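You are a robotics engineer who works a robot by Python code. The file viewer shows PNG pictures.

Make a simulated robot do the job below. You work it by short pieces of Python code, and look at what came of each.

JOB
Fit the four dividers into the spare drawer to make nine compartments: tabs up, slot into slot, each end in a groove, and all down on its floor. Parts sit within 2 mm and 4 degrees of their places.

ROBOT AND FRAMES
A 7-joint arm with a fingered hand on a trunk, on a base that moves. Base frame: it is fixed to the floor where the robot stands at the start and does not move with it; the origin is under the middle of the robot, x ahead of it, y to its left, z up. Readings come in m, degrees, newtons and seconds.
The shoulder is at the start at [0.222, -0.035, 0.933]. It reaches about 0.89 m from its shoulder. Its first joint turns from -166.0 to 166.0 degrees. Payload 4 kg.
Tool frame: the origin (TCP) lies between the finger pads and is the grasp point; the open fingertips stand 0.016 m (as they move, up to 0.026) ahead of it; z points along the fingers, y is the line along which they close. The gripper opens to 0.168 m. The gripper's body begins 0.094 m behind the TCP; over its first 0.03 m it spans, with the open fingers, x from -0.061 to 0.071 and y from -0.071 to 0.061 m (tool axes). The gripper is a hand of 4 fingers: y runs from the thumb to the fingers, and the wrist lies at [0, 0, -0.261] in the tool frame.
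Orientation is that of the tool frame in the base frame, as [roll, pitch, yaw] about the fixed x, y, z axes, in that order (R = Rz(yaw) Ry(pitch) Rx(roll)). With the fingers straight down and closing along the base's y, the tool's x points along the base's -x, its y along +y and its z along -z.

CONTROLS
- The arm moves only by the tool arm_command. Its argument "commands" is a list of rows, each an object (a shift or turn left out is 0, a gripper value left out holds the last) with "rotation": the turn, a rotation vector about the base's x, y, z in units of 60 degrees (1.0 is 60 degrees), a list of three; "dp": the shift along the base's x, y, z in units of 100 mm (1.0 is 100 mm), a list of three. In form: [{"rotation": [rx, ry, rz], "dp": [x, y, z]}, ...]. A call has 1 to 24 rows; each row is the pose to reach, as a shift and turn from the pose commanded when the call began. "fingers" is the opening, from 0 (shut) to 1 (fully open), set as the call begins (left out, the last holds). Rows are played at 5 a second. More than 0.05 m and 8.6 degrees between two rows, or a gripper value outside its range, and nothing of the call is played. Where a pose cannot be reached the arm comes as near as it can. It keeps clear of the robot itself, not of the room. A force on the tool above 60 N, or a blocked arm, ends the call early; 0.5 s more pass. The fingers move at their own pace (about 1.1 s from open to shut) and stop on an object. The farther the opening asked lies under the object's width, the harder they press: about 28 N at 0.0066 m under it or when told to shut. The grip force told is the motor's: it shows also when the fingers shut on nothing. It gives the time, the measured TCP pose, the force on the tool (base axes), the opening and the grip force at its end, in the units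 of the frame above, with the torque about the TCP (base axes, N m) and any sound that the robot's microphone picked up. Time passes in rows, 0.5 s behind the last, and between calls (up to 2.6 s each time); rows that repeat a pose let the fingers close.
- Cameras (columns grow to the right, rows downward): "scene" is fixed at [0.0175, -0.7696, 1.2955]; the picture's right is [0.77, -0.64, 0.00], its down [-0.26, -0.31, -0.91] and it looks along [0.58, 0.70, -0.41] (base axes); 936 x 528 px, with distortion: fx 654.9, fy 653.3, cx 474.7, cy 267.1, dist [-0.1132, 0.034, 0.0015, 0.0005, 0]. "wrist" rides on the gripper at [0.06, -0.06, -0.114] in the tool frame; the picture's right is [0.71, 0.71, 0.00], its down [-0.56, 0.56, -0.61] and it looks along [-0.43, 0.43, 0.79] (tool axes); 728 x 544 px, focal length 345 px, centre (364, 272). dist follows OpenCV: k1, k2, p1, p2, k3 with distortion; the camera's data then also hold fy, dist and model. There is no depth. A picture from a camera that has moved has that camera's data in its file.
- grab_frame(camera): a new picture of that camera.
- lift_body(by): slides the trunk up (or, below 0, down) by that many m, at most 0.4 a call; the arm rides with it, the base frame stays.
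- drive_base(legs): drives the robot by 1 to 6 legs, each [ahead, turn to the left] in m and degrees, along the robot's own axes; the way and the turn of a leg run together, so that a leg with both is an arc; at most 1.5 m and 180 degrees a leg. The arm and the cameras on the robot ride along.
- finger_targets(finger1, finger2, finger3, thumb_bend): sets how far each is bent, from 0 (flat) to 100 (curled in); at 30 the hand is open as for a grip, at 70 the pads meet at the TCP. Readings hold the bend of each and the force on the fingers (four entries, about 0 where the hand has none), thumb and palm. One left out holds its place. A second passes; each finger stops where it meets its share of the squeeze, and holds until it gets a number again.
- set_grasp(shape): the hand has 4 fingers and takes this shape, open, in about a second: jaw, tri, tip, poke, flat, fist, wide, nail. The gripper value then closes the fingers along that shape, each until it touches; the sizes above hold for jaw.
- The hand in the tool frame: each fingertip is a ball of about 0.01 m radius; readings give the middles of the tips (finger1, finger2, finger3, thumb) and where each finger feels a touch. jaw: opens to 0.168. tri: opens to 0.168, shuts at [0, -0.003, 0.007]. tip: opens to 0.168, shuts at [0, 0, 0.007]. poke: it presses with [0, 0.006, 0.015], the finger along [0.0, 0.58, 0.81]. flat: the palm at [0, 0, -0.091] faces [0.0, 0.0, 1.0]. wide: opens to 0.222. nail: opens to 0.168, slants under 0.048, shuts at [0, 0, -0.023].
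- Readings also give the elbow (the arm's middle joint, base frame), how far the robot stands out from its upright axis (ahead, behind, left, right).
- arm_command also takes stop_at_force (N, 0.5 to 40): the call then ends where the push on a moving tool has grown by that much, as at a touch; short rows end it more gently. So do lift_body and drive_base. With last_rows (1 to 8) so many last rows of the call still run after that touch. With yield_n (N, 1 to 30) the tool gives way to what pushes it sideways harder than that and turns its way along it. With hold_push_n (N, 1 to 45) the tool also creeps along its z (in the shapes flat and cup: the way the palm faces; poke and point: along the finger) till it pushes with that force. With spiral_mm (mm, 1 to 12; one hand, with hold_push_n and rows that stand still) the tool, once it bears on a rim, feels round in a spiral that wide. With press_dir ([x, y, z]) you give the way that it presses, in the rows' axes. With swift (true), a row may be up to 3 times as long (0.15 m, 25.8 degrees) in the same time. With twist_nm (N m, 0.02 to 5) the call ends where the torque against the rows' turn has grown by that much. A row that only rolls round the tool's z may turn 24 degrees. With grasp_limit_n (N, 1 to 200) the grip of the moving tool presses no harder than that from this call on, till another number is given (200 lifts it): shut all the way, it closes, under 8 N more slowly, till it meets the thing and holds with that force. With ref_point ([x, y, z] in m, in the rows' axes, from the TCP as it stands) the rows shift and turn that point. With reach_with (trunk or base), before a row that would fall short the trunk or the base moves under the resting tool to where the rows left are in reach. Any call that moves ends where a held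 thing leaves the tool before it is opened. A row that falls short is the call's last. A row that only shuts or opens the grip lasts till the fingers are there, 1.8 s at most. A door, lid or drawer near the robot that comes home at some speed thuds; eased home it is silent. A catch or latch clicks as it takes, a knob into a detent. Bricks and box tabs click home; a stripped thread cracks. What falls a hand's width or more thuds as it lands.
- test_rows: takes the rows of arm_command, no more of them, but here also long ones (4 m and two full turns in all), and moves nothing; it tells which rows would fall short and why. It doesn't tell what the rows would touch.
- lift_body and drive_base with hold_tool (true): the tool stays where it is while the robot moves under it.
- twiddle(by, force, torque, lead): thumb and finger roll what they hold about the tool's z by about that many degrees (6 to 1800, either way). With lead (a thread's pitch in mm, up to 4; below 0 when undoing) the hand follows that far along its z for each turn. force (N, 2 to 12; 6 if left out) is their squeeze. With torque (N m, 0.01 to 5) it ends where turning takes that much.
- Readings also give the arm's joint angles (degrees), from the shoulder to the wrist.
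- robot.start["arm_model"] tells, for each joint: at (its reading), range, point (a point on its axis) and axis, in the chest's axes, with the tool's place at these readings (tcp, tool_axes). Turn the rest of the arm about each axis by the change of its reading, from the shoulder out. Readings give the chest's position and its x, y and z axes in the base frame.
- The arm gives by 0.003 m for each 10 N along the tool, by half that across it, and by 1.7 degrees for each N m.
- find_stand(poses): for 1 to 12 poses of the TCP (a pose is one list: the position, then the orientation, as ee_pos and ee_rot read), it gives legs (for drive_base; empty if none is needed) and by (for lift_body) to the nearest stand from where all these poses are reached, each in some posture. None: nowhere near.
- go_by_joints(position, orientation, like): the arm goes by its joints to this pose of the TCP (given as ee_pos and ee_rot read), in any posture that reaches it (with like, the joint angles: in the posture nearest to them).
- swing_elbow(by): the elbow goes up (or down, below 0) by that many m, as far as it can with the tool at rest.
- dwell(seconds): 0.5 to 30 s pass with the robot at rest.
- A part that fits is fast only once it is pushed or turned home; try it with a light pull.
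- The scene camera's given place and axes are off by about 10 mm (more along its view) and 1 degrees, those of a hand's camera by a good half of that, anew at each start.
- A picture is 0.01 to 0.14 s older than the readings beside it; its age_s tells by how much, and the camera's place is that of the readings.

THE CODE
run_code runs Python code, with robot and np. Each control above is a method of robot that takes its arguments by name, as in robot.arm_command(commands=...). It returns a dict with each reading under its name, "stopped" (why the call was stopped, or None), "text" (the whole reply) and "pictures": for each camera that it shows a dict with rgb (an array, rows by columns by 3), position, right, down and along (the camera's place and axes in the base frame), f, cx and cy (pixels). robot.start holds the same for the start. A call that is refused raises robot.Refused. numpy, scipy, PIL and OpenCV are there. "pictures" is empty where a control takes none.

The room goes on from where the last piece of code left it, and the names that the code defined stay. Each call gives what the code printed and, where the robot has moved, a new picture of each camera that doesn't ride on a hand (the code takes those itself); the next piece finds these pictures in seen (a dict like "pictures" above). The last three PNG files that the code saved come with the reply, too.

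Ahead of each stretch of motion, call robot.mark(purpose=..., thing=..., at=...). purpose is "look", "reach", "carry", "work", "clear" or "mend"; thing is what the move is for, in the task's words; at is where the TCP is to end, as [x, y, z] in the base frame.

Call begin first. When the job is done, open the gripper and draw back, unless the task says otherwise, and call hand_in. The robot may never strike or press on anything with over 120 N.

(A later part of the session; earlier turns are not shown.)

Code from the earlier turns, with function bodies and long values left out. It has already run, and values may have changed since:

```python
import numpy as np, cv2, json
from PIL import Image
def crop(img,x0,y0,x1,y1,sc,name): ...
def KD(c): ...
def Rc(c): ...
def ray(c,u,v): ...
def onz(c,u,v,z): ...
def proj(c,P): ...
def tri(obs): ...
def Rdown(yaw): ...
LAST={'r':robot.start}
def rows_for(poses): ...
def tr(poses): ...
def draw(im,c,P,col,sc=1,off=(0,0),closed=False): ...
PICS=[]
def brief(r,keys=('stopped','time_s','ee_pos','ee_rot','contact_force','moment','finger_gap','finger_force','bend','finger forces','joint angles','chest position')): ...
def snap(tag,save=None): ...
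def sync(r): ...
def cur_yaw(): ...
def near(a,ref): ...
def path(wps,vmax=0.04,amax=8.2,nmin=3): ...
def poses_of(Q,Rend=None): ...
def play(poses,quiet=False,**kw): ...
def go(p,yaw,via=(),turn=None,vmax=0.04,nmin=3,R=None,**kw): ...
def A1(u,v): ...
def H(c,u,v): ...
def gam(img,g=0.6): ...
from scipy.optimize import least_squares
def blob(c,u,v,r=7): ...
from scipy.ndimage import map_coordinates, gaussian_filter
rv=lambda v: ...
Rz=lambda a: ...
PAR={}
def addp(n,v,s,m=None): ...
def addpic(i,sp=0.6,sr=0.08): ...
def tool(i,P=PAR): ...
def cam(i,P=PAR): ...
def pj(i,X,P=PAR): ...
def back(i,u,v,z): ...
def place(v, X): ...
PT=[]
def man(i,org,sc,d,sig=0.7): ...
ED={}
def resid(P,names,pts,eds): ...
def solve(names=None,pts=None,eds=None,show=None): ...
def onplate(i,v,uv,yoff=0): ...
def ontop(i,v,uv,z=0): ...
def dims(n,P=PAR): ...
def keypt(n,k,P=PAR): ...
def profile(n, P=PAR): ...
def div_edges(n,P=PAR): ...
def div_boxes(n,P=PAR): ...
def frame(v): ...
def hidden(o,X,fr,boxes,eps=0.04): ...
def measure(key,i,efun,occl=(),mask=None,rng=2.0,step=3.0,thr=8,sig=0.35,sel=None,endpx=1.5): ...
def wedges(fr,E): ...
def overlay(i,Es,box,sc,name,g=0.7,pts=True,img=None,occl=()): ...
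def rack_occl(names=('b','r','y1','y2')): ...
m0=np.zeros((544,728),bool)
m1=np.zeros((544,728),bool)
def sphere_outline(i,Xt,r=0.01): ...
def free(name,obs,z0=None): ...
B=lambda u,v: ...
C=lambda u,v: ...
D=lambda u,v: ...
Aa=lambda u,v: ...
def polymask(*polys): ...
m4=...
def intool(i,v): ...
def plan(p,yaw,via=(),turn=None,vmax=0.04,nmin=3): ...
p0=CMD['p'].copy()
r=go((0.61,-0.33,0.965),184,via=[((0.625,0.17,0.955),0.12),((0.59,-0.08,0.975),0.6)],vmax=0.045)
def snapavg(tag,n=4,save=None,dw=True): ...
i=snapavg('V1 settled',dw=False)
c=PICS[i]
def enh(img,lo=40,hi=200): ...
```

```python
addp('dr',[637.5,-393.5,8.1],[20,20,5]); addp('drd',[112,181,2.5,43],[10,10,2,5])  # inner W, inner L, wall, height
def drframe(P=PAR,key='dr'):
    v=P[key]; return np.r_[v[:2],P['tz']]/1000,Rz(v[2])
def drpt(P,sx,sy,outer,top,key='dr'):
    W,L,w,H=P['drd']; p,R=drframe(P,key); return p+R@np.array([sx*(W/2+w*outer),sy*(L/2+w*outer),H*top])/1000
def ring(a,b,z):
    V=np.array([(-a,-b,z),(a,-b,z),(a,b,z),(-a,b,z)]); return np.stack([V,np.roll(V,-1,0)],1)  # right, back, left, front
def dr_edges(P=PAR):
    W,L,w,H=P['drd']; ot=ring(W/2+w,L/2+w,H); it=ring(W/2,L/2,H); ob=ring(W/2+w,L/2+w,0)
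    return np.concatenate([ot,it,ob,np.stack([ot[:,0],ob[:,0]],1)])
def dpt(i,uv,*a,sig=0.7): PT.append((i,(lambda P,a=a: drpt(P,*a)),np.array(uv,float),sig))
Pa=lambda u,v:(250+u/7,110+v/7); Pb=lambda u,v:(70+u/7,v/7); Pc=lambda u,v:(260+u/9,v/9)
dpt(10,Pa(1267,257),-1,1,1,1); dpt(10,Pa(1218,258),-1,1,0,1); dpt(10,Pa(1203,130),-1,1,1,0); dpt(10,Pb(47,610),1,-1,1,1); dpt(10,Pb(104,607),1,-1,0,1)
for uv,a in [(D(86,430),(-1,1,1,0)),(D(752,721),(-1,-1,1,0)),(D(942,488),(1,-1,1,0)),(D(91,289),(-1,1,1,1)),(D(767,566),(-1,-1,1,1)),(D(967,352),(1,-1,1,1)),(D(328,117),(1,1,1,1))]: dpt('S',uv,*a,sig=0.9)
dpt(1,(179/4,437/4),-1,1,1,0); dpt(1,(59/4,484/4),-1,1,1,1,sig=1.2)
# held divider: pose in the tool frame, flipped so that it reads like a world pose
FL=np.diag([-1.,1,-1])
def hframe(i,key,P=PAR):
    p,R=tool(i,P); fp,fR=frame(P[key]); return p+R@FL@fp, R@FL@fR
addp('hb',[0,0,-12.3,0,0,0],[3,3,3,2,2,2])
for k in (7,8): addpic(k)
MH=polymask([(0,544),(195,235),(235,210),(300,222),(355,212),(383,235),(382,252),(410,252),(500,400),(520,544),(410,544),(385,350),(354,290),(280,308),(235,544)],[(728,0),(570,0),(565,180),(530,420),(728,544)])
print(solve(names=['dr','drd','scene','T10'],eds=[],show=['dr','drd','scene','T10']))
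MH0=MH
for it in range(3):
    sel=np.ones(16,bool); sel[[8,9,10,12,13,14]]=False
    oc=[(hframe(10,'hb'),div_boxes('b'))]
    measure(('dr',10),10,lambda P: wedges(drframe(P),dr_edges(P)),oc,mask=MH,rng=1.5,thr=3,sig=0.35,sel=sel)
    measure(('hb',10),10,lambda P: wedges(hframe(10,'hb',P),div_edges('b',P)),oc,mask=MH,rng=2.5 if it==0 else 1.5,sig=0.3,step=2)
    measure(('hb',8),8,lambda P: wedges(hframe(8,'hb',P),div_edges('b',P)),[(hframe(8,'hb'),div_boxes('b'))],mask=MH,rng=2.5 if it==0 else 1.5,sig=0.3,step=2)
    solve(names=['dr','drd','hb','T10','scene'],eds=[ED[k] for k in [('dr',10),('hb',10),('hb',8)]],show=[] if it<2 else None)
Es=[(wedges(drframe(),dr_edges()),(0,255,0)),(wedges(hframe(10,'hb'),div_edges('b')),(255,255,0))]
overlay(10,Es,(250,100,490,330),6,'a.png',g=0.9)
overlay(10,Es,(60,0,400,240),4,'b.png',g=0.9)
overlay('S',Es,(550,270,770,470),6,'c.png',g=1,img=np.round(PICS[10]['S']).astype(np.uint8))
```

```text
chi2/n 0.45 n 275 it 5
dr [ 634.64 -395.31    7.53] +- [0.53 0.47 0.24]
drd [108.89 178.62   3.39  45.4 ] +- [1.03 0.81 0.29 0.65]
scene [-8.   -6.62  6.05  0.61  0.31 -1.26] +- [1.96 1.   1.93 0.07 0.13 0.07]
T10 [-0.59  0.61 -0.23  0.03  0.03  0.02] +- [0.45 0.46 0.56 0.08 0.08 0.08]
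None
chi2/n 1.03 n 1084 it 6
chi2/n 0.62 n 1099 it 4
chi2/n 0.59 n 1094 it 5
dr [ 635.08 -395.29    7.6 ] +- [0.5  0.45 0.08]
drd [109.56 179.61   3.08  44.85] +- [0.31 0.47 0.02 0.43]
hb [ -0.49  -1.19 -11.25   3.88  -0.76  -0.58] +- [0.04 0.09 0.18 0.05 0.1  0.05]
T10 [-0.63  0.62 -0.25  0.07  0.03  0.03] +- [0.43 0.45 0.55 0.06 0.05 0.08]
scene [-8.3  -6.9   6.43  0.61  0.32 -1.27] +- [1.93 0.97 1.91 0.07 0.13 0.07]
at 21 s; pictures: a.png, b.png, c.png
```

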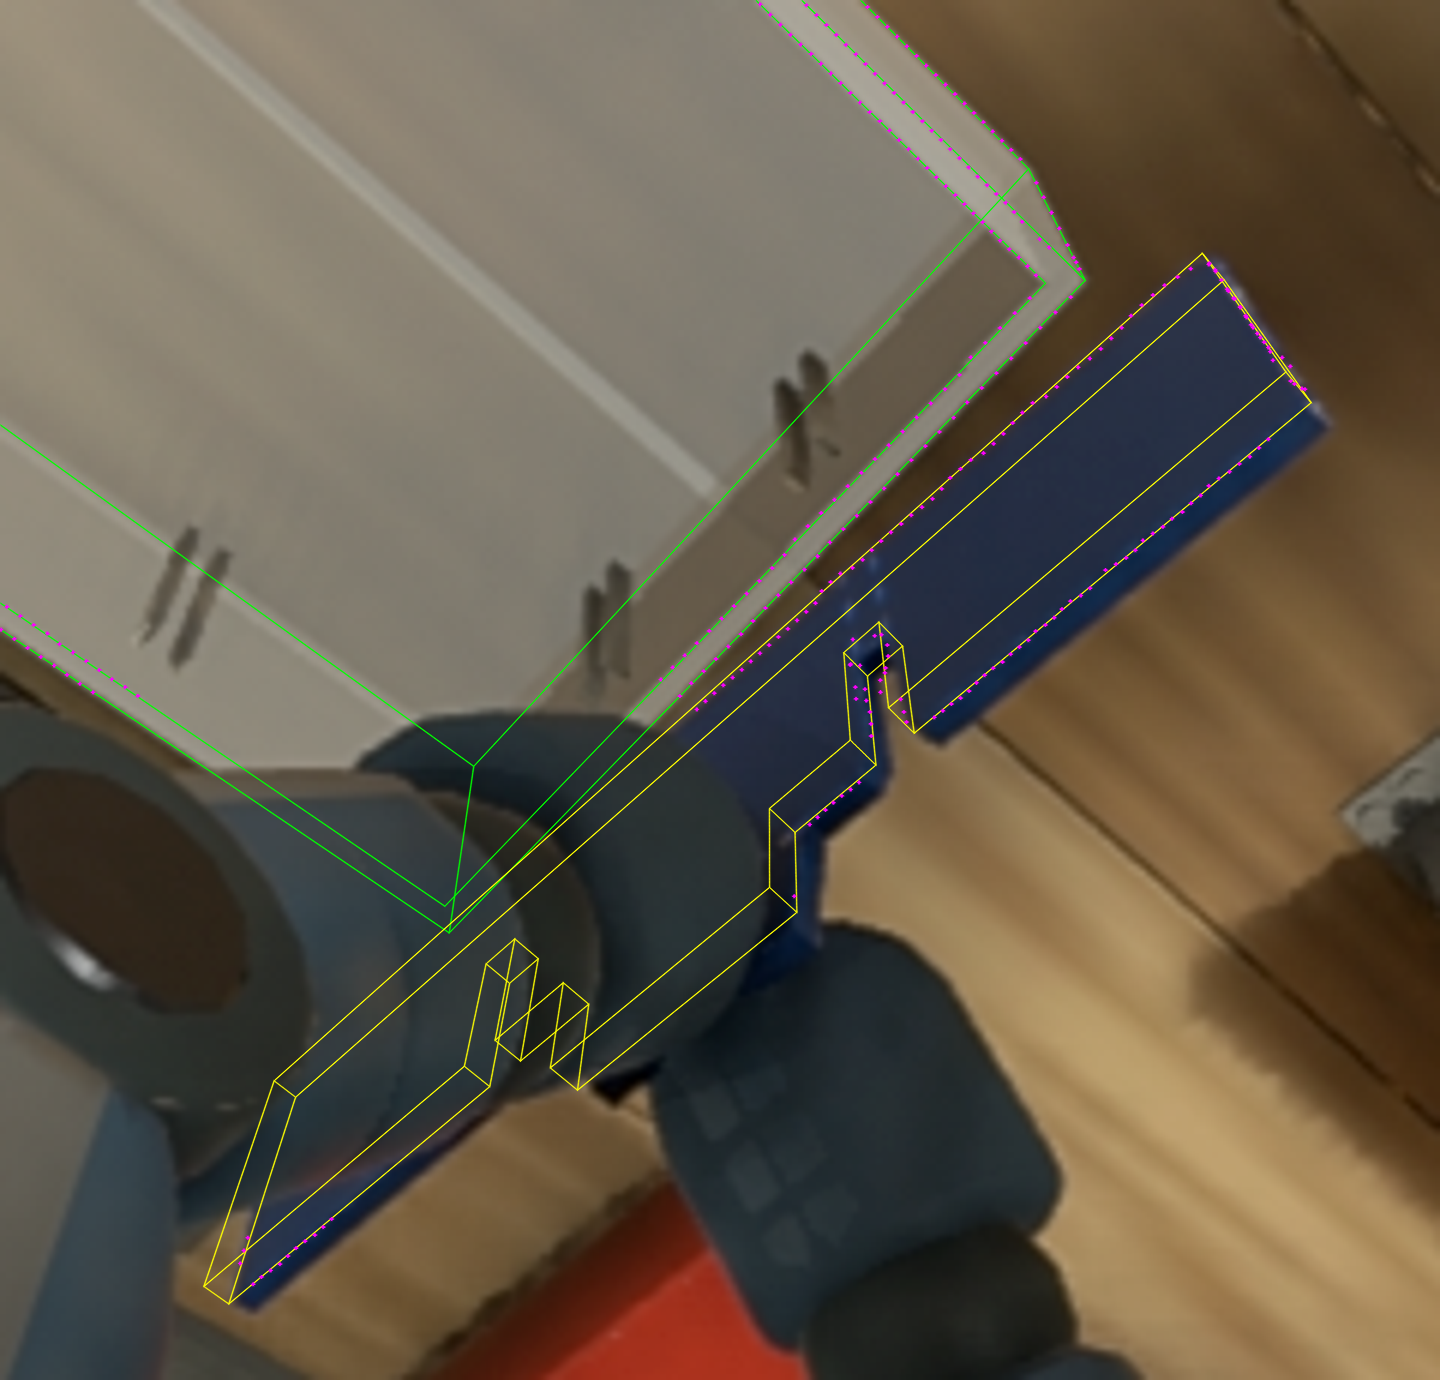

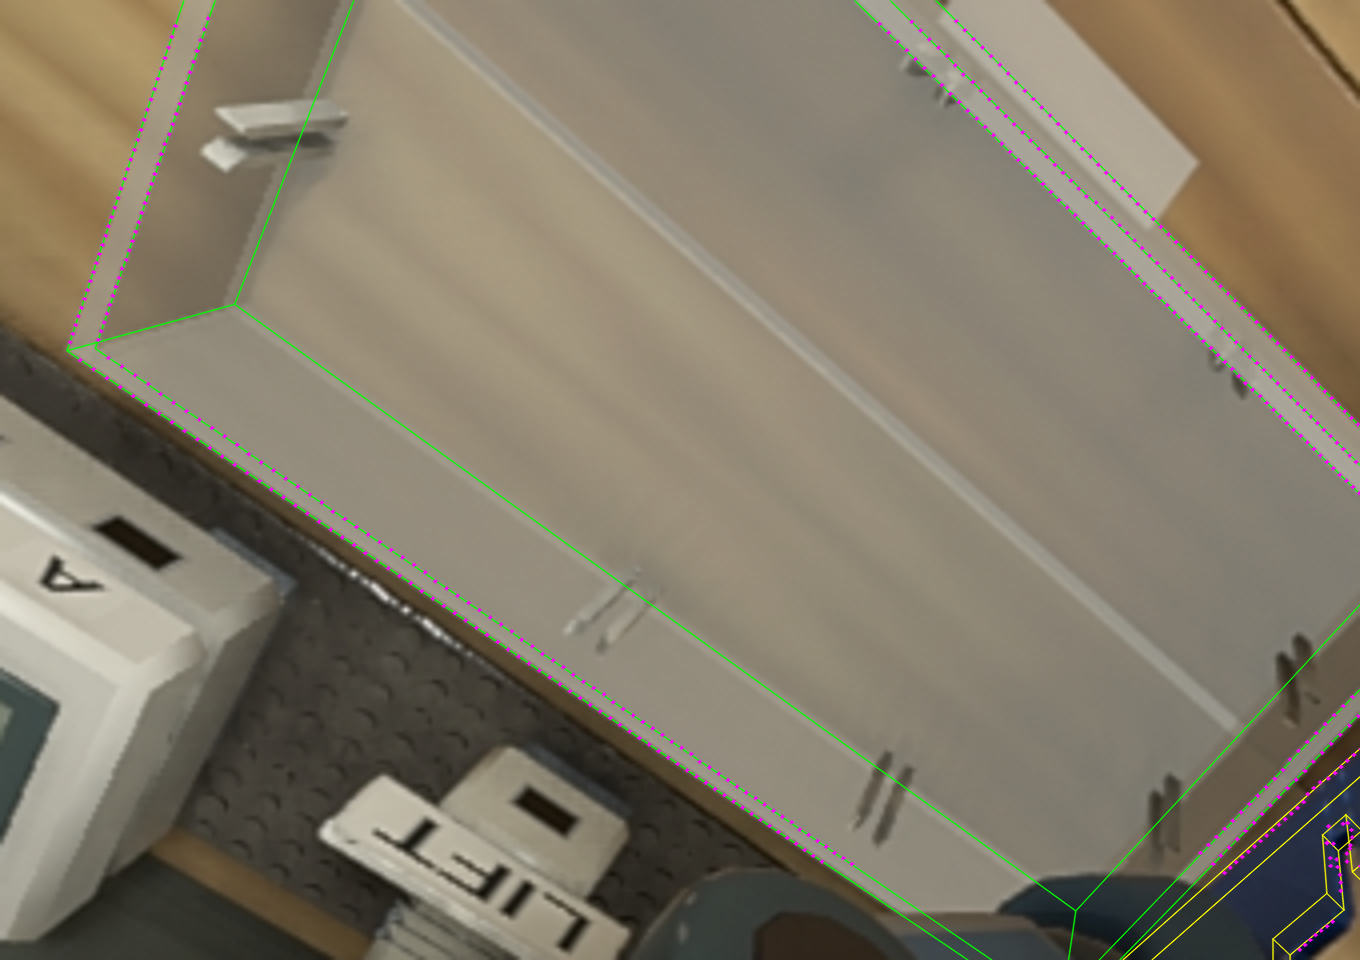

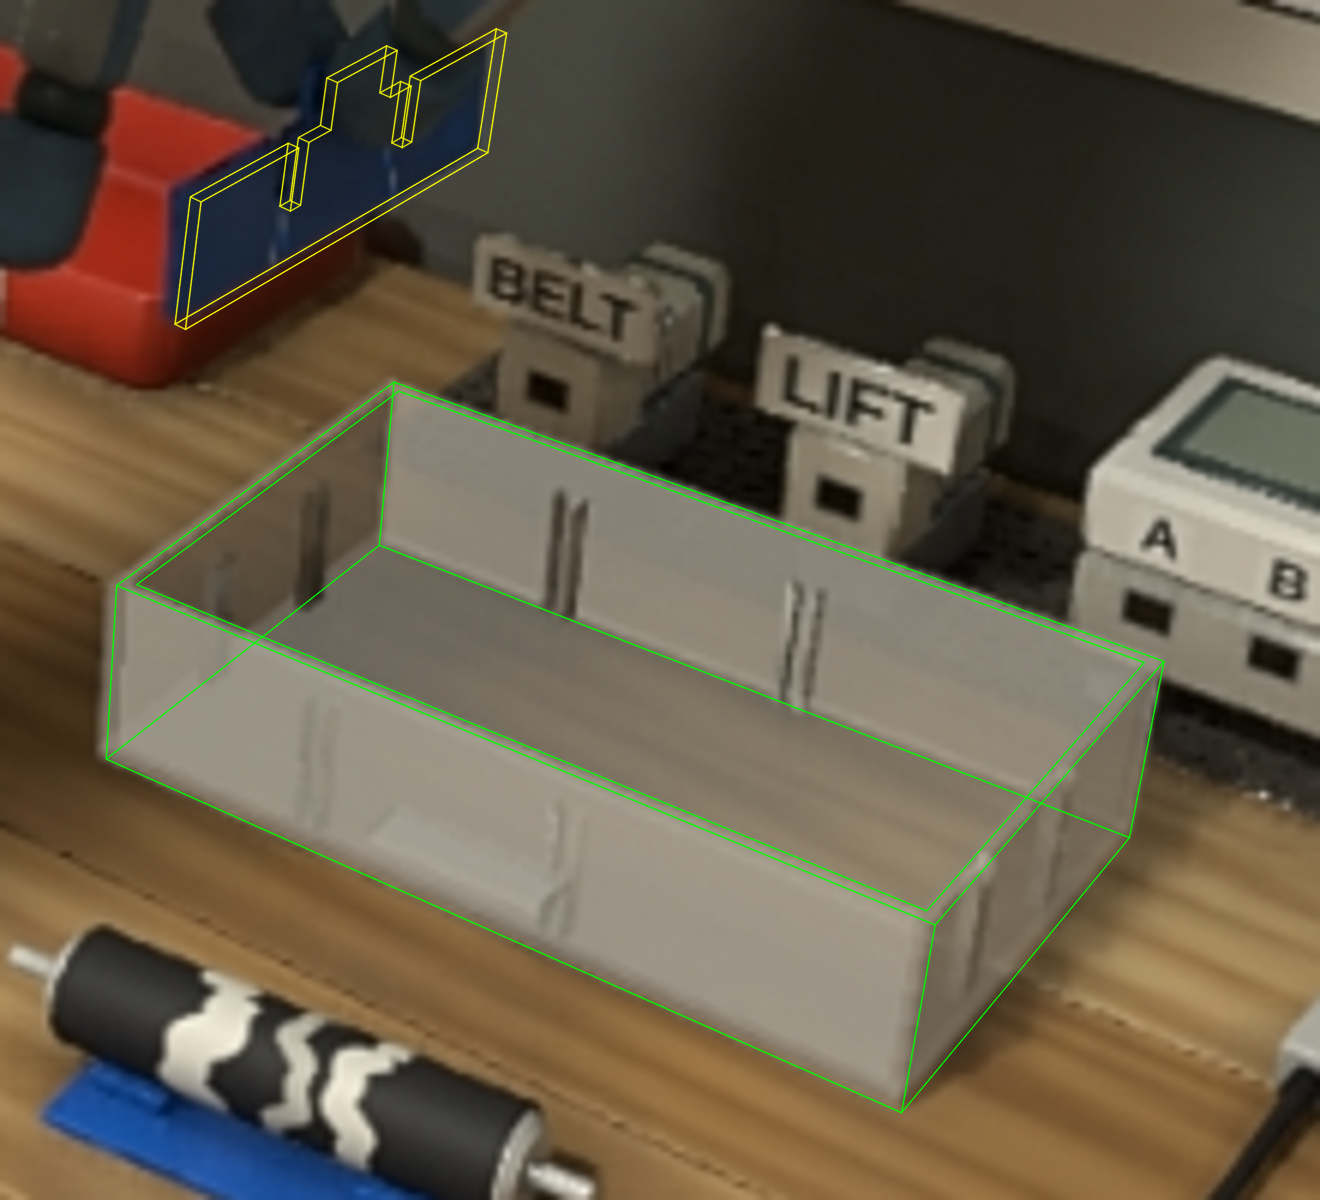

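```python
def hpts(i,key,n,d,org,sc,sig=0.6):
    out=[]
    for k,uv in d.items():
        def f(P,k=k):
            fr=hframe(i,key,P); X=keypt(n,k[0],P)+np.array([0,k[1]*P['dd'][5]/2,0]); return fr[0]+fr[1]@X/1000
        out.append((i,f,np.array(org)+np.array(uv)/sc,sig))
    return out
PAR['hb']=np.array([0,0,-12.3,0,0,0.])
hp=hpts(10,'hb','b',{('n',1):(1331,425),('nb',-1):(1216,258),('f',1):(255,1310),('sn',1):(941,745),('tn',1):(820,943)},(250,100),6)
solve(names=['hb'],pts=hp,eds=[])
def meas_held(i,key,n,rng=1.5,mask=None,sig=0.3):
    return measure((key,i),i,lambda P: wedges(hframe(i,key,P),div_edges(n,P)),[(hframe(i,key),div_boxes(n))],mask=MH if mask is None else mask,rng=rng,sig=sig,step=2,thr=5)
SG=gaussian_filter(PICS[10]['S'],(0.5,0.5,0))
m7=MH.copy()
for it in range(3):
    for i in (8,10): meas_held(i,'hb','b')
    sel=np.ones(16,bool); sel[[8,9,10,12,13,14]]=False
    measure(('dr',10),10,lambda P: wedges(drframe(P),dr_edges(P)),[(hframe(10,'hb'),div_boxes('b'))],mask=MH,rng=1.5,thr=3,sig=0.35,sel=sel)
    sel=np.zeros(16,bool); sel[[1,2,8,11,13,15]]=True
    measure(('dr','S'),'S',lambda P: wedges(drframe(P),dr_edges(P)),rng=2.5 if it==0 else 1.5,thr=5,sig=0.6,sel=sel,step=4)
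    sel=np.zeros(16,bool); sel[[2,3,7,6,10,11,15]]=True; mk=np.ones((544,728),bool); mk[100:160,4:60]=False
    measure(('dr',1),1,lambda P: wedges(drframe(P),dr_edges(P)),mask=mk,rng=2,thr=5,sig=0.6,sel=sel&np.isin(np.arange(16),[10,11]),step=4)
    for i in (7,8):
        for n in ('y1','y2','r'):
            measure(('rack',n,i),i,lambda P,n=n: wedges(frame(P['rack_'+n]),div_edges(n,P)),rack_occl(('y1','y2','r'))+[(hframe(i,'hb'),div_boxes('b'))],mask=MH,rng=2.5 if it==0 else 1.5,sig=0.35,step=4)
    if it==0:
        solve(names=['T7','T8','hb'],pts=[],eds=[e for k,e in ED.items() if e[0] in (7,8)],show=[])
    else: solve(show=[] if it<2 else ['mount','scene','dr','drd','hb','dd','sl','tz','T10','T8','T7','T1','T0','rack_y1','rack_y2','rack_r'])
Es=[(wedges(drframe(),dr_edges()),(0,255,0)),(wedges(hframe(10,'hb'),div_edges('b')),(255,255,0))]
overlay(10,Es,(250,100,490,330),6,'a.png',g=0.9)
overlay('S',Es,(550,270,770,470),6,'c.png',g=1,img=np.round(PICS[10]['S']).astype(np.uint8))
```

```text
chi2/n 0.57 n 16 it 5
hb [ -0.57   0.96 -11.3    1.54   0.13  -0.23] +- [0.16 0.25 0.48 0.6  0.36 0.26]
chi2/n 0.83 n 1062 it 6
chi2/n 0.55 n 4732 it 2
chi2/n 0.54 n 4742 it 5
mount [-0.98  1.7   0.66  0.4   0.64  0.17] +- [0.59 0.68 2.49 0.07 0.06 0.09]
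scene [ -1.31 -11.19   3.51   0.8    0.46  -0.9 ] +- [2.24 1.54 3.51 0.06 0.17 0.1 ]
T0 [ 0.47 -0.88  0.3  -0.07 -0.08 -0.04] +- [0.54 0.52 0.52 0.08 0.07 0.07]
T1 [-0.6   0.42  0.69  0.11 -0.06  0.02] +- [0.48 0.51 0.39 0.06 0.07 0.05]
rack_r [581.1  269.32 836.2    0.44   0.22  65.5 ] +- [0.49 0.48 2.5  0.14 0.09 0.1 ]
rack_y1 [611.79 255.08 836.55  -0.05   0.08  65.52] +- [0.51 0.5  2.5  0.1  0.08 0.09]
rack_y2 [673.25 227.21 836.75  -0.26   0.05  65.59] +- [0.59 0.55 2.5  0.07 0.1  0.09]
tz [800.63] +- [2.5]
dd [108.11 177.54  29.71  21.15  11.1    2.56   3.28] +- [0.23 0.39 0.11 0.08 0.04 0.01 0.04]
sl [-19.76  19.88   0.1  -20.    20.    -0.56 -41.25  15.93 -12.97] +- [0.06 0.09 0.08 3.   3.   0.08 0.13 0.06 0.07]
T10 [-0.47 -0.01 -0.13  0.16 -0.05 -0.02] +- [0.54 0.54 0.49 0.06 0.06 0.07]
dr [ 635.84 -394.12    7.74] +- [0.95 0.86 0.11]
drd [109.85 180.02   3.09  44.19] +- [0.29 0.45 0.02 0.3 ]
hb [ -0.57   3.02 -11.74  -1.06   0.27  -0.05] +- [0.53 0.54 2.48 0.1  0.1  0.1 ]
T7 [ 0.55 -0.04  0.1   0.05  0.05  0.03] +- [0.29 0.3  0.28 0.05 0.05 0.04]
T8 [ 0.95  0.21  0.42 -0.07  0.04  0.02] +- [0.29 0.3  0.26 0.06 0.05 0.04]
at 21 s; pictures: a.png, c.png
```

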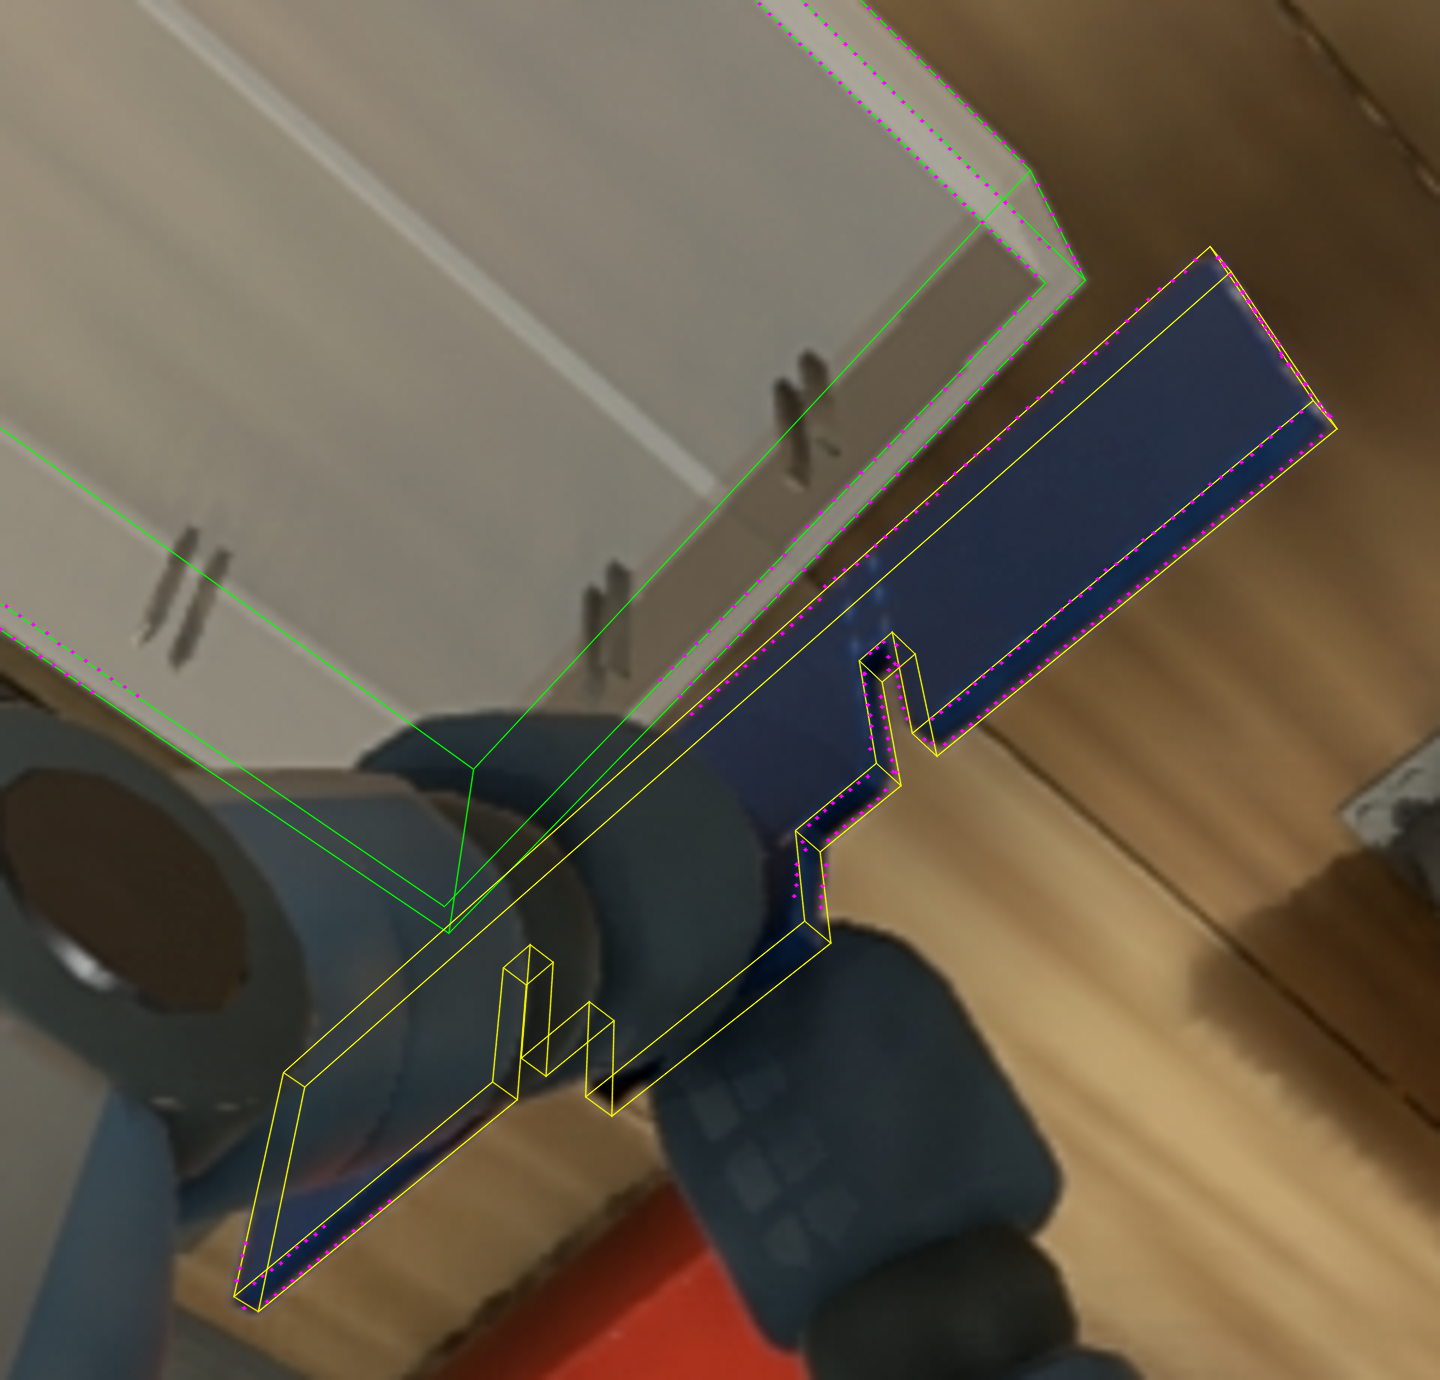

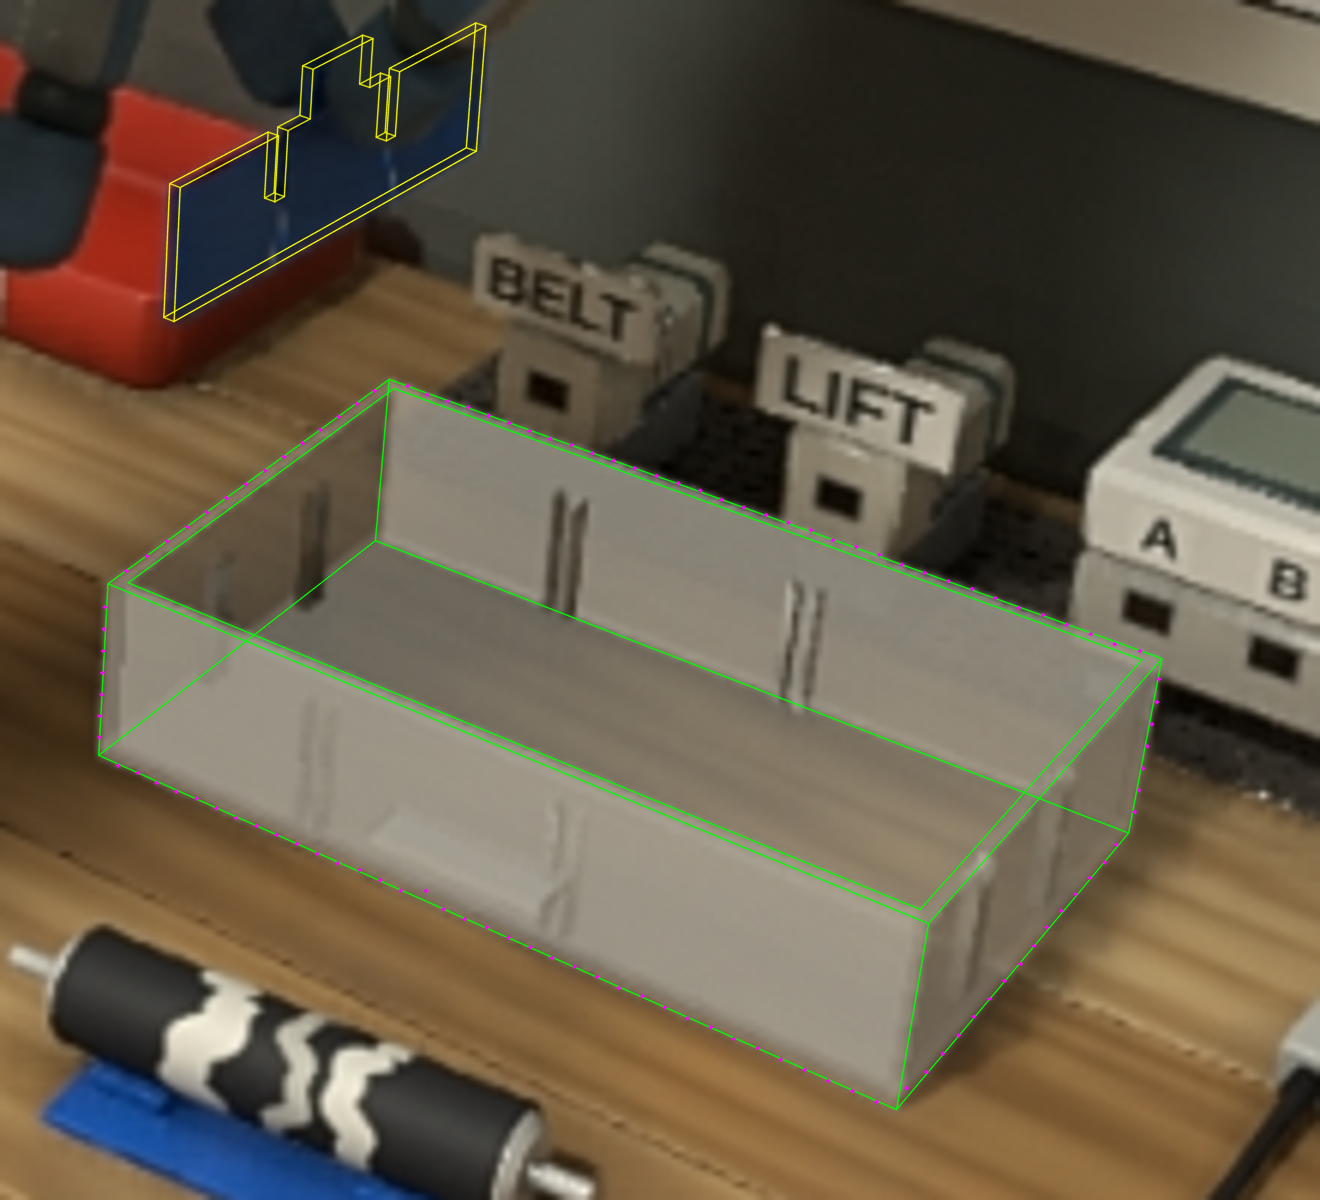

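```python
import inspect, copy
GAM=[2.2]
def measure(key,i,efun,occl=(),mask=None,rng=2.0,step=3.0,thr=8,sig=0.35,sel=None,endpx=1.5):
    MEAS[key]=dict(key=key,i=i,efun=efun,occl=occl,mask=mask,rng=min(rng,1.5),step=step,thr=thr,sig=sig,sel=sel,endpx=endpx)
    E=efun(PAR); a=pj(i,E[:,0]); b=pj(i,E[:,1]); ln=np.linalg.norm(b-a,axis=1); id_=[];fr=[]
    for k in range(len(E)):
        if sel is not None and not sel[k]: continue
        if ln[k]<2.5 or ln[k]>3000: continue
        n=max(1,int((ln[k]-2*endpx)/step)+1); m=min(endpx/ln[k],0.5)
        f=m+(1-2*m)*(np.arange(n)+.5)/n; id_+=[k]*n; fr+=list(f)
    id_=np.array(id_); fr=np.array(fr)[:,None]; X=E[id_,0]*(1-fr)+E[id_,1]*fr; o=cam(i)[0]
    g=SG if i=='S' else PICS[i]['g']; hh,ww=g.shape[:2]
    uv=pj(i,X); ok=(uv[:,0]>4)&(uv[:,0]<ww-4)&(uv[:,1]>4)&(uv[:,1]<hh-4)
    for f_,bx in occl: ok&=~hidden(o,X,f_,bx)
    if mask is not None: ok&=~mask[np.clip(uv[:,1].astype(int),0,hh-1),np.clip(uv[:,0].astype(int),0,ww-1)]
    if not ok.any(): ED.pop(key,None); return 0
    id_,fr,uv=id_[ok],fr[ok],uv[ok]; tg=((b-a)/ln[:,None])[id_]; nr=np.c_[-tg[:,1],tg[:,0]]
    s=np.arange(-rng-1,rng+1.01,0.25); prof=0
    for w in (-1,0,1):
        ww_=np.where(ln[id_]>8,w,0)[:,None,None]
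        Q=uv[:,None]+s[None,:,None]*nr[:,None]+ww_*tg[:,None]-.5
        prof=prof+np.stack([map_coordinates(g[:,:,ch],[Q[...,1],Q[...,0]],order=3,mode='nearest',prefilter=False) for ch in range(3)],-1)/3
    prof=np.maximum(prof,1e-5); mid=prof.mean(1,keepdims=True)
    prof=prof*255/GAM[0]*mid**(1/GAM[0]-1)
    G=np.linalg.norm(prof[:,3:-1]-prof[:,1:-3],axis=2)*2; sc=s[2:-2]
    pk=(G[:,1:-1]>G[:,:-2])&(G[:,1:-1]>=G[:,2:])&(G[:,1:-1]>thr)&(np.abs(sc[1:-1])<=rng)
    score=np.where(pk,G[:,1:-1]**.5*np.exp(-(sc[1:-1]/rng)**2*1.5),0); j=score.argmax(1)+1; ok=score.max(1)>0; r_=np.arange(len(j))
    g0,g1,g2=G[r_,j-1],G[r_,j],G[r_,j+1]; off=sc[j]+0.25*0.5*(g0-g2)/np.minimum(g0-2*g1+g2,-1e-6)
    m=(uv+off[:,None]*nr)[ok]; id_,fr,nr=id_[ok],fr[ok],nr[ok]
    def f(P,id_=id_,fr=fr):
        E=efun(P); return E[id_,0]*(1-fr)+E[id_,1]*fr
    if ok.sum(): ED[key]=(i,f,m,nr,sig)
    else: ED.pop(key,None)
    return int(ok.sum())
MEAS={}
SCN=PICS[10]['S']
def setg(i): PICS[i]['g']=(PICS[i]['rgb']/255.)**GAM[0]
def setgamma(gm):
    global SG
    GAM[0]=gm; SG=(SCN/255.)**gm
    for i,c in enumerate(PICS): setg(i)
def meas_rack(i,names,mask,held=None,rng=1.5,sig=0.35,step=4,all_=None):
    oc=rack_occl(all_ or names) + ([(hframe(i,held[0]),div_boxes(held[1]))] if held else [])
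    for n in names: measure(('rack',n,i),i,lambda P,n=n: wedges(frame(P['rack_'+n]),div_edges(n,P)),oc,mask=mask,rng=rng,sig=sig,step=step)
def remeasure():
    for kw in list(MEAS.values()): measure(**kw)
ALL=('b','r','y1','y2')
setgamma(2.2)
meas_rack(0,('r',),m0,all_=ALL,sig=0.5); meas_rack(1,ALL,m1,sig=0.5); meas_rack(2,ALL,None,sig=0.5); meas_rack(3,ALL,None); meas_rack(4,ALL,m4)
for i in (7,8): meas_rack(i,('y1','y2','r'),MH,('hb','b'))
for i in (8,10): meas_held(i,'hb','b')
sel=np.ones(16,bool); sel[[8,9,10,12,13,14]]=False
measure(('dr',10),10,lambda P: wedges(drframe(P),dr_edges(P)),[(hframe(10,'hb'),div_boxes('b'))],mask=MH,rng=1.5,thr=3,sig=0.35,sel=sel)
measure(('dr','S'),'S',lambda P: wedges(drframe(P),dr_edges(P)),rng=1.5,thr=5,sig=0.6,sel=np.isin(np.arange(16),[1,2,8,11,13,15]),step=4)
ED.pop(('dr',1),None)
SH=['mount','drd','hb','dd','tz','dr']
for gm in (1.0,1.6,2.2):
    setgamma(gm); print('gamma',gm)
    for it in range(2):
        remeasure(); solve(show=SH if it else [])
```

```text
gamma 1.0
chi2/n 0.53 n 4181 it 5
chi2/n 0.47 n 3350 it 5
mount [-0.41 -0.39  0.84  0.19  0.55  0.22] +- [0.62 0.71 2.49 0.07 0.06 0.1 ]
tz [800.59] +- [2.51]
dd [108.44 178.16  29.83  21.48  11.09   2.62   3.17] +- [0.25 0.42 0.13 0.09 0.06 0.02 0.05]
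dr [ 635.88 -395.6     7.67] +- [0.96 0.88 0.12]
drd [110.07 180.31   3.1   44.  ] +- [0.3  0.46 0.02 0.31]
hb [ -0.79   1.55 -11.92  -0.89   0.09  -0.19] +- [0.55 0.55 2.48 0.11 0.1  0.11]
gamma 1.6
chi2/n 0.42 n 3126 it 4
chi2/n 0.46 n 3039 it 7
mount [-0.37 -0.73  1.1   0.12  0.54  0.25] +- [0.63 0.72 2.49 0.07 0.06 0.1 ]
tz [800.43] +- [2.51]
dd [108.51 178.39  29.68  21.59  10.97   2.36   2.98] +- [0.26 0.43 0.13 0.1  0.06 0.03 0.05]
dr [ 635.96 -395.77    7.63] +- [0.96 0.88 0.12]
drd [110.11 180.32   3.06  43.87] +- [0.3  0.46 0.02 0.31]
hb [ -0.74   1.17 -11.85  -0.93   0.04  -0.14] +- [0.55 0.56 2.48 0.12 0.1  0.11]
gamma 2.2
chi2/n 0.45 n 3025 it 5
chi2/n 0.45 n 3043 it 2
mount [-0.37 -0.69  1.05  0.12  0.54  0.25] +- [0.63 0.72 2.49 0.07 0.06 0.1 ]
tz [800.6] +- [2.51]
dd [108.63 178.56  29.86  21.49  10.95   2.36   2.92] +- [0.25 0.42 0.13 0.11 0.06 0.03 0.05]
dr [ 635.92 -395.73    7.62] +- [0.96 0.88 0.12]
drd [110.08 180.25   3.02  43.8 ] +- [0.3  0.46 0.02 0.31]
hb [ -0.64   1.28 -11.88  -0.87   0.01  -0.17] +- [0.55 0.56 2.48 0.12 0.1  0.11]
at 21 s; pictures: none, as the robot has not moved
```

```python
from scipy.ndimage import spline_filter
def pre(img): 
    g=(img/255.)**GAM[0]
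    return np.stack([spline_filter(gaussian_filter(g[:,:,k],0.4),3) for k in range(3)],-1)
def setg(i): PICS[i]['g']=pre(PICS[i]['rgb'])
def setgamma(gm):
    global SG
    GAM[0]=gm; SG=pre(SCN)
    for i in range(len(PICS)): setg(i)
setgamma(2.2)
for it in range(3):
    remeasure(); solve(show=SH+['sl'] if it==2 else [])
# ribs: groove centres (blue y, red y, long x), gap, rib thickness, rib depth, rib height, chamfer, floor
addp('gv',[41.3,-16,19.9,-19.9],3); addp('rib',[3.2,2,4,29,2.5,2.5],[1,1,2,3,2,1])
def rib_edges(P=PAR):
    W,L,w,H=P['drd']; gap,rt,rd,rh,ch,fl=P['rib']; out=[]
    for k,g in enumerate(P['gv']):
        for wall in (-1,1):
            for s in (-1,1):
                half=(W if k<2 else L)/2; a=g+s*gap/2; b=g+s*(gap/2+rt); n0=wall*half; n1=wall*(half-rd)
                prof=[(a,fl),(a,rh),(b,rh+ch),(b,fl)]
                pt=(lambda n,q:(n,q[0],q[1])) if k<2 else (lambda n,q:(q[0],n,q[1]))
                for j in range(4): out+=[(pt(n0,prof[j]),pt(n0,prof[(j+1)%4])),(pt(n1,prof[j]),pt(n1,prof[(j+1)%4])),(pt(n0,prof[j]),pt(n1,prof[j]))]
    return np.array(out,float)
Es=[(wedges(drframe(),rib_edges()),(0,255,0))]
def panel(i,Es,boxes,sc,name,**kw):
    ims=[]
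    for b in boxes:
        overlay(i,Es,b,sc,'t.bmp',pts=False,**kw); a=np.array(Image.open('t.bmp')); overlay(i,[],b,sc,'t.bmp',pts=False,**kw); ims.append(np.vstack([a,np.array(Image.open('t.bmp'))]))
    Image.fromarray(np.hstack(ims)).save(name)
panel(10,Es,[(105,15,150,55),(195,133,230,173),(265,180,300,220)],13,'a.png',g=1,img=enh(PICS[10]['rgb']))
panel(10,Es,[(278,2,308,42),(352,70,382,110),(370,152,395,192),(340,185,365,225)],13,'b.png',g=1,img=enh(PICS[10]['rgb']))
```

```text
chi2/n 0.44 n 3071 it 4
chi2/n 0.44 n 3074 it 5
chi2/n 0.44 n 3051 it 4
mount [-0.47 -0.78  1.18  0.11  0.53  0.24] +- [0.63 0.72 2.49 0.07 0.06 0.1 ]
tz [800.57] +- [2.51]
dd [108.61 178.54  29.71  21.47  10.87   2.33   2.85] +- [0.25 0.42 0.13 0.1  0.06 0.03 0.04]
sl [-19.85  20.03  -0.24 -20.    20.    -0.12 -41.71  16.11 -12.86] +- [0.07 0.12 0.09 3.   3.   0.11 0.14 0.08 0.09]
dr [ 635.94 -395.68    7.62] +- [0.96 0.88 0.12]
drd [109.98 180.1    3.01  43.85] +- [0.3  0.46 0.02 0.31]
hb [ -0.42   1.17 -11.85  -0.92   0.23  -0.01] +- [0.55 0.56 2.48 0.11 0.1  0.11]
at 21 s; pictures: a.png, b.png
```

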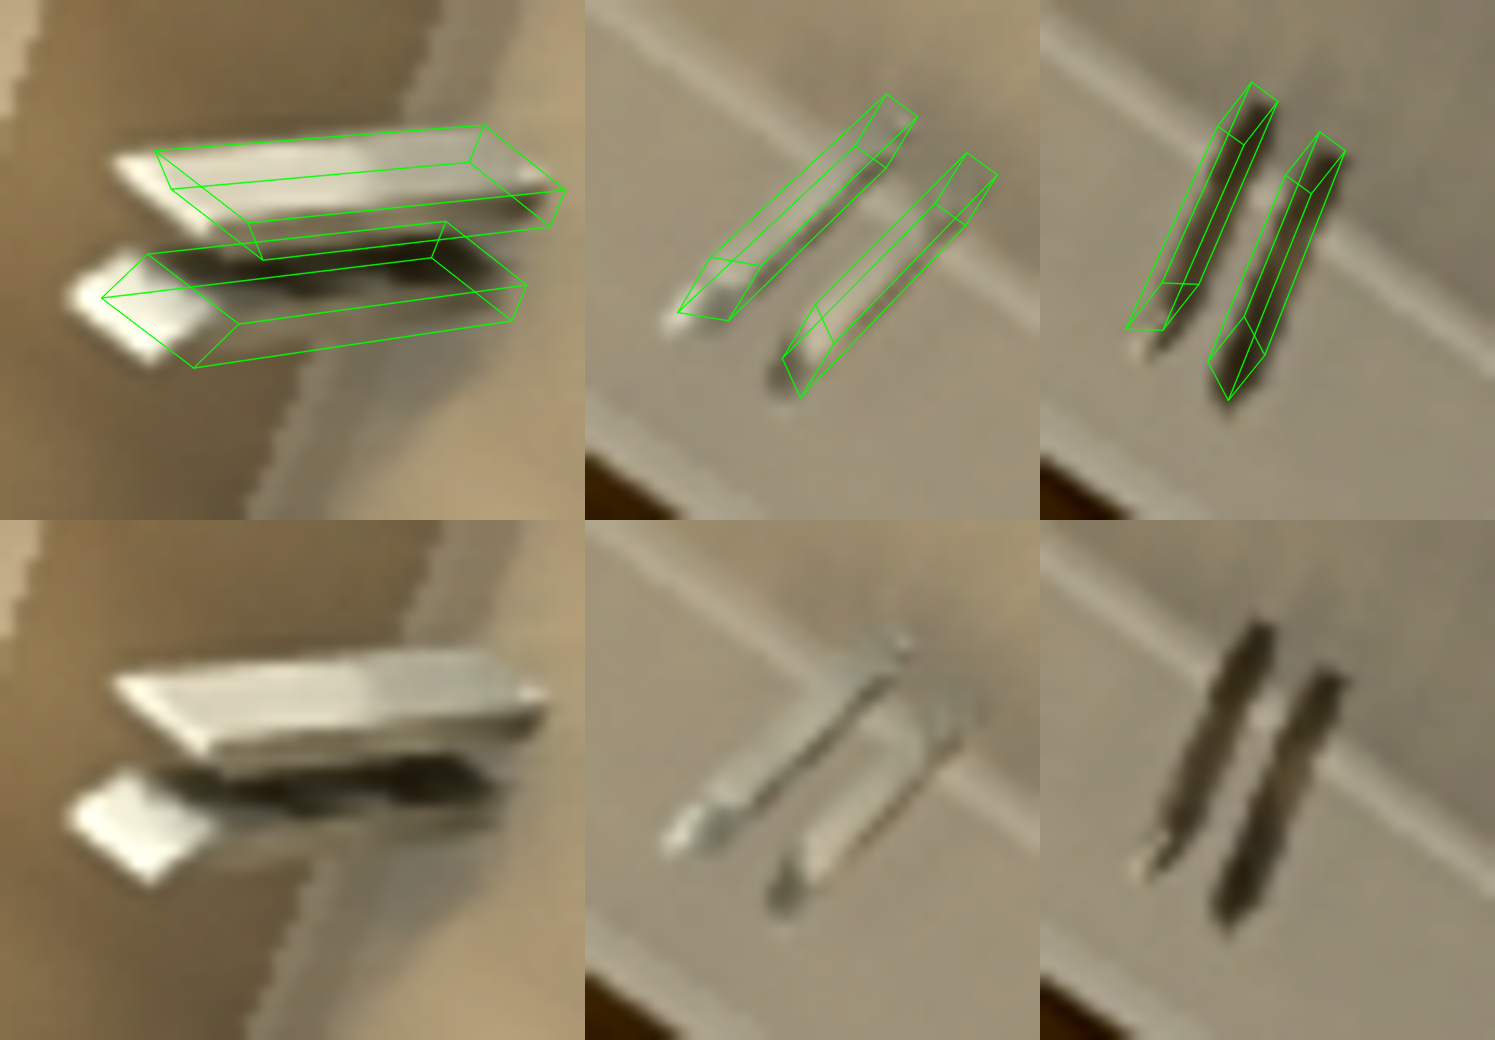

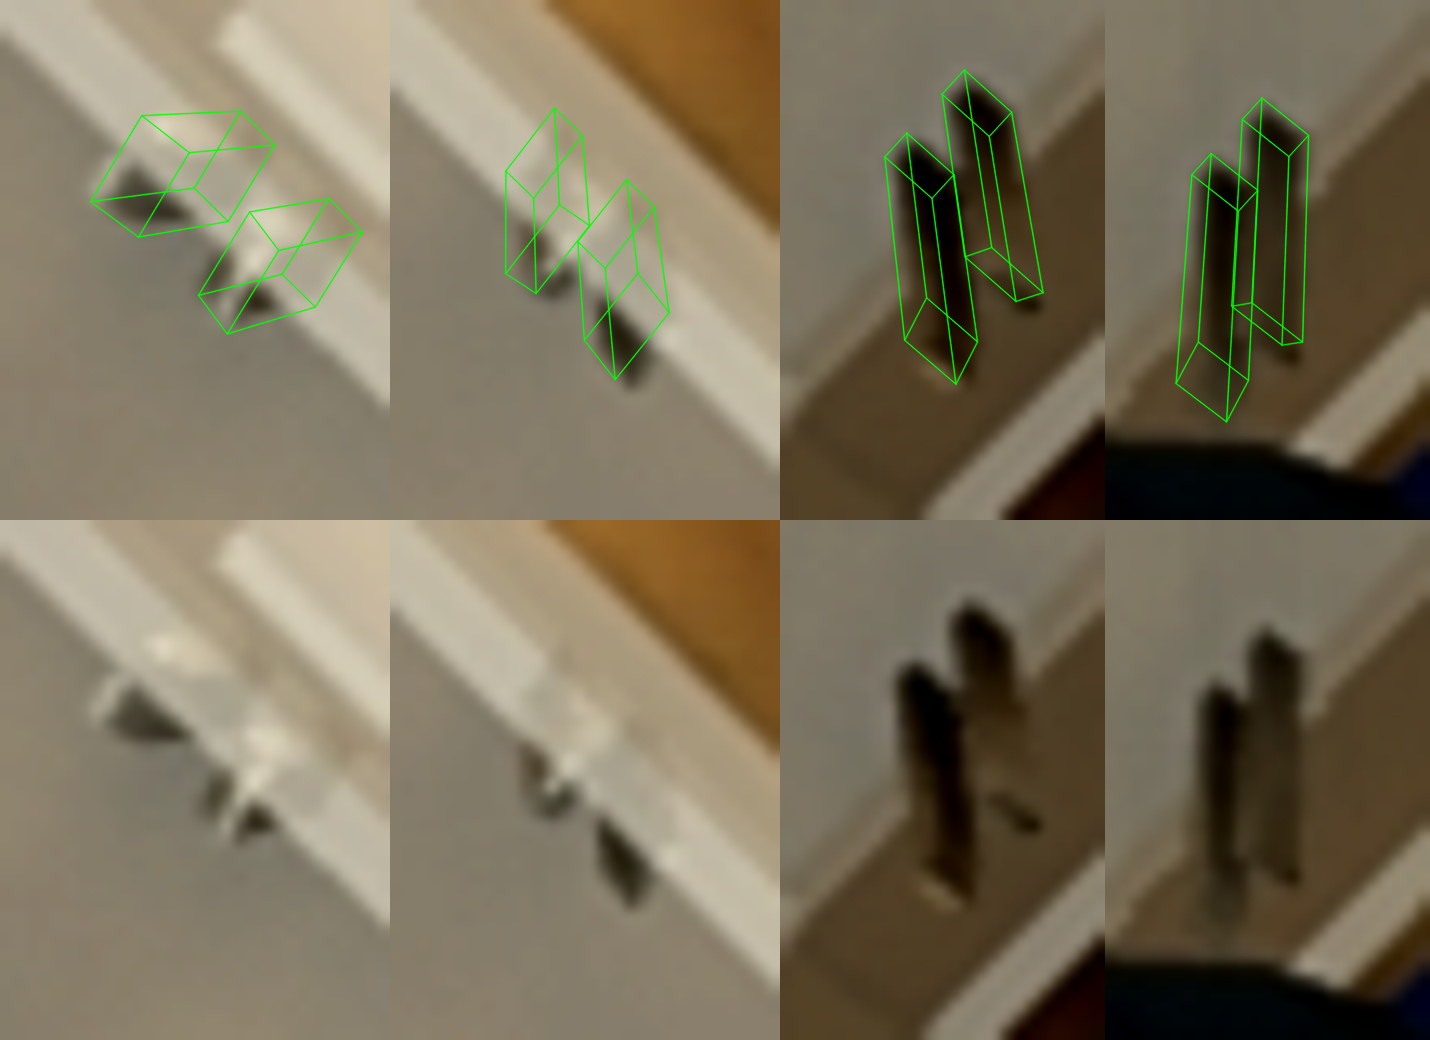

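```python
_measure=measure
def measure(key,i,efun,occl=(),**kw):
    n=_measure(key,i,efun,occl() if callable(occl) else occl,**kw); MEAS[key]['occl']=occl; return n
def held_oc(i,held): return [(hframe(i,held[0]),div_boxes(held[1]))] if held else []
def meas_rack(i,names,mask,held=None,rng=1.5,sig=0.35,step=4,all_=None):
    oc=lambda: rack_occl(all_ or names)+held_oc(i,held)
    for n in names: measure(('rack',n,i),i,lambda P,n=n: wedges(frame(P['rack_'+n]),div_edges(n,P)),oc,mask=mask,rng=rng,sig=sig,step=step)
def meas_held(i,key,n,rng=1.5,mask=None,sig=0.3):
    return measure((key,i),i,lambda P: wedges(hframe(i,key,P),div_edges(n,P)),lambda: held_oc(i,(key,n)),mask=MH if mask is None else mask,rng=rng,sig=sig,step=2,thr=5)
def meas_dr(i,held,edges,rng=1.5,mask=None,key='dr',oc2=lambda:[]):
    return measure(('dr',i),i,lambda P: wedges(drframe(P,key),dr_edges(P)),lambda: held_oc(i,held)+oc2(),mask=MH if mask is None else mask,rng=rng,thr=3,sig=0.35,sel=np.isin(np.arange(16),edges))
meas_rack(0,('r',),m0,all_=ALL,sig=0.5); meas_rack(1,ALL,m1,sig=0.5); meas_rack(2,ALL,None,sig=0.5); meas_rack(3,ALL,None); meas_rack(4,ALL,m4)
for i in (7,8): meas_rack(i,('y1','y2','r'),MH,('hb','b'))
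for i in (8,10): meas_held(i,'hb','b')
meas_dr(10,('hb','b'),[0,1,2,3,4,5,6,7,11,15])
PAR['rib']=np.array([3.2,2,4,32,3,4.]); PAR['gv']=np.array([41.7,-16.1,20,-20.])
for it in range(3):
    remeasure(); solve(names=[n for n in PAR if n not in('rib','gv')],show=SH+['sl','T10'] if it==2 else [])
def tri2(obs):
    f=lambda X: np.concatenate([pj(i,X/1000)[0]-uv for i,uv in obs]); r=least_squares(f,back(obs[0][0],*obs[0][1],0.84)*1000); return r.x,r.fun
p_,R_=drframe()
for obs in [[(10,(60+322/4,832/4)),('S',Aa(552,225))],[(10,(415/2,497/2)),('S',Aa(388,170))],[(10,(60+385/4,777/4)),('S',Aa(545,297))],[(10,(60+548/4,811/4)),('S',Aa(448,314))]]:
    X,e=tri2(obs); print(X,e,R_.T@(X-p_*1000))
for uv in [(557,426),(640,470)]: print('roller',R_.T@(back('S',*uv,0.82)-p_)*1000)
```

```text
chi2/n 0.38 n 4203 it 4
chi2/n 0.38 n 4202 it 4
chi2/n 0.38 n 4202 it 3
mount [-0.76  0.04  1.07  0.19  0.58  0.21] +- [0.61 0.68 2.49 0.07 0.06 0.1 ]
tz [800.69] +- [2.51]
dd [108.55 178.18  29.93  21.19  10.93   2.37   2.92] +- [0.24 0.4  0.12 0.09 0.05 0.01 0.04]
sl [-19.85  20.1   -0.54 -20.    20.    -0.49 -41.71  15.95 -13.05] +- [0.07 0.12 0.08 3.   3.   0.09 0.14 0.07 0.08]
T10 [-0.37 -0.03 -0.12  0.1  -0.01 -0.01] +- [0.55 0.55 0.5  0.06 0.06 0.07]
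dr [ 635.91 -395.09    7.67] +- [0.95 0.87 0.12]
drd [109.87 179.95   3.01  43.91] +- [0.3  0.46 0.02 0.31]
hb [ -0.28   1.79 -11.81  -0.8    0.33   0.02] +- [0.54 0.54 2.48 0.1  0.1  0.11]
[ 729.5779 -412.9545  871.8502] [-0.2148  0.0964 -0.4414  0.2894] [ 90.4469 -30.2017  71.1645]
[ 723.8999 -366.1009  872.0744] [-0.0806  0.0205 -0.1567  0.0673] [91.0698 16.9905 71.3888]
[ 730.9699 -412.9126  848.9672] [-0.4174  0.1578 -0.801   0.4574] [ 91.832  -30.3459  48.2815]
[ 723.4201 -389.9505  837.1306] [-0.2001  0.0503 -0.3644  0.1539] [87.4128 -6.5819 36.4449]
roller [-139.766    51.0771   19.3143]
roller [-145.4386  -62.2735   19.3143]
at 21 s; pictures: none, as the robot has not moved
```

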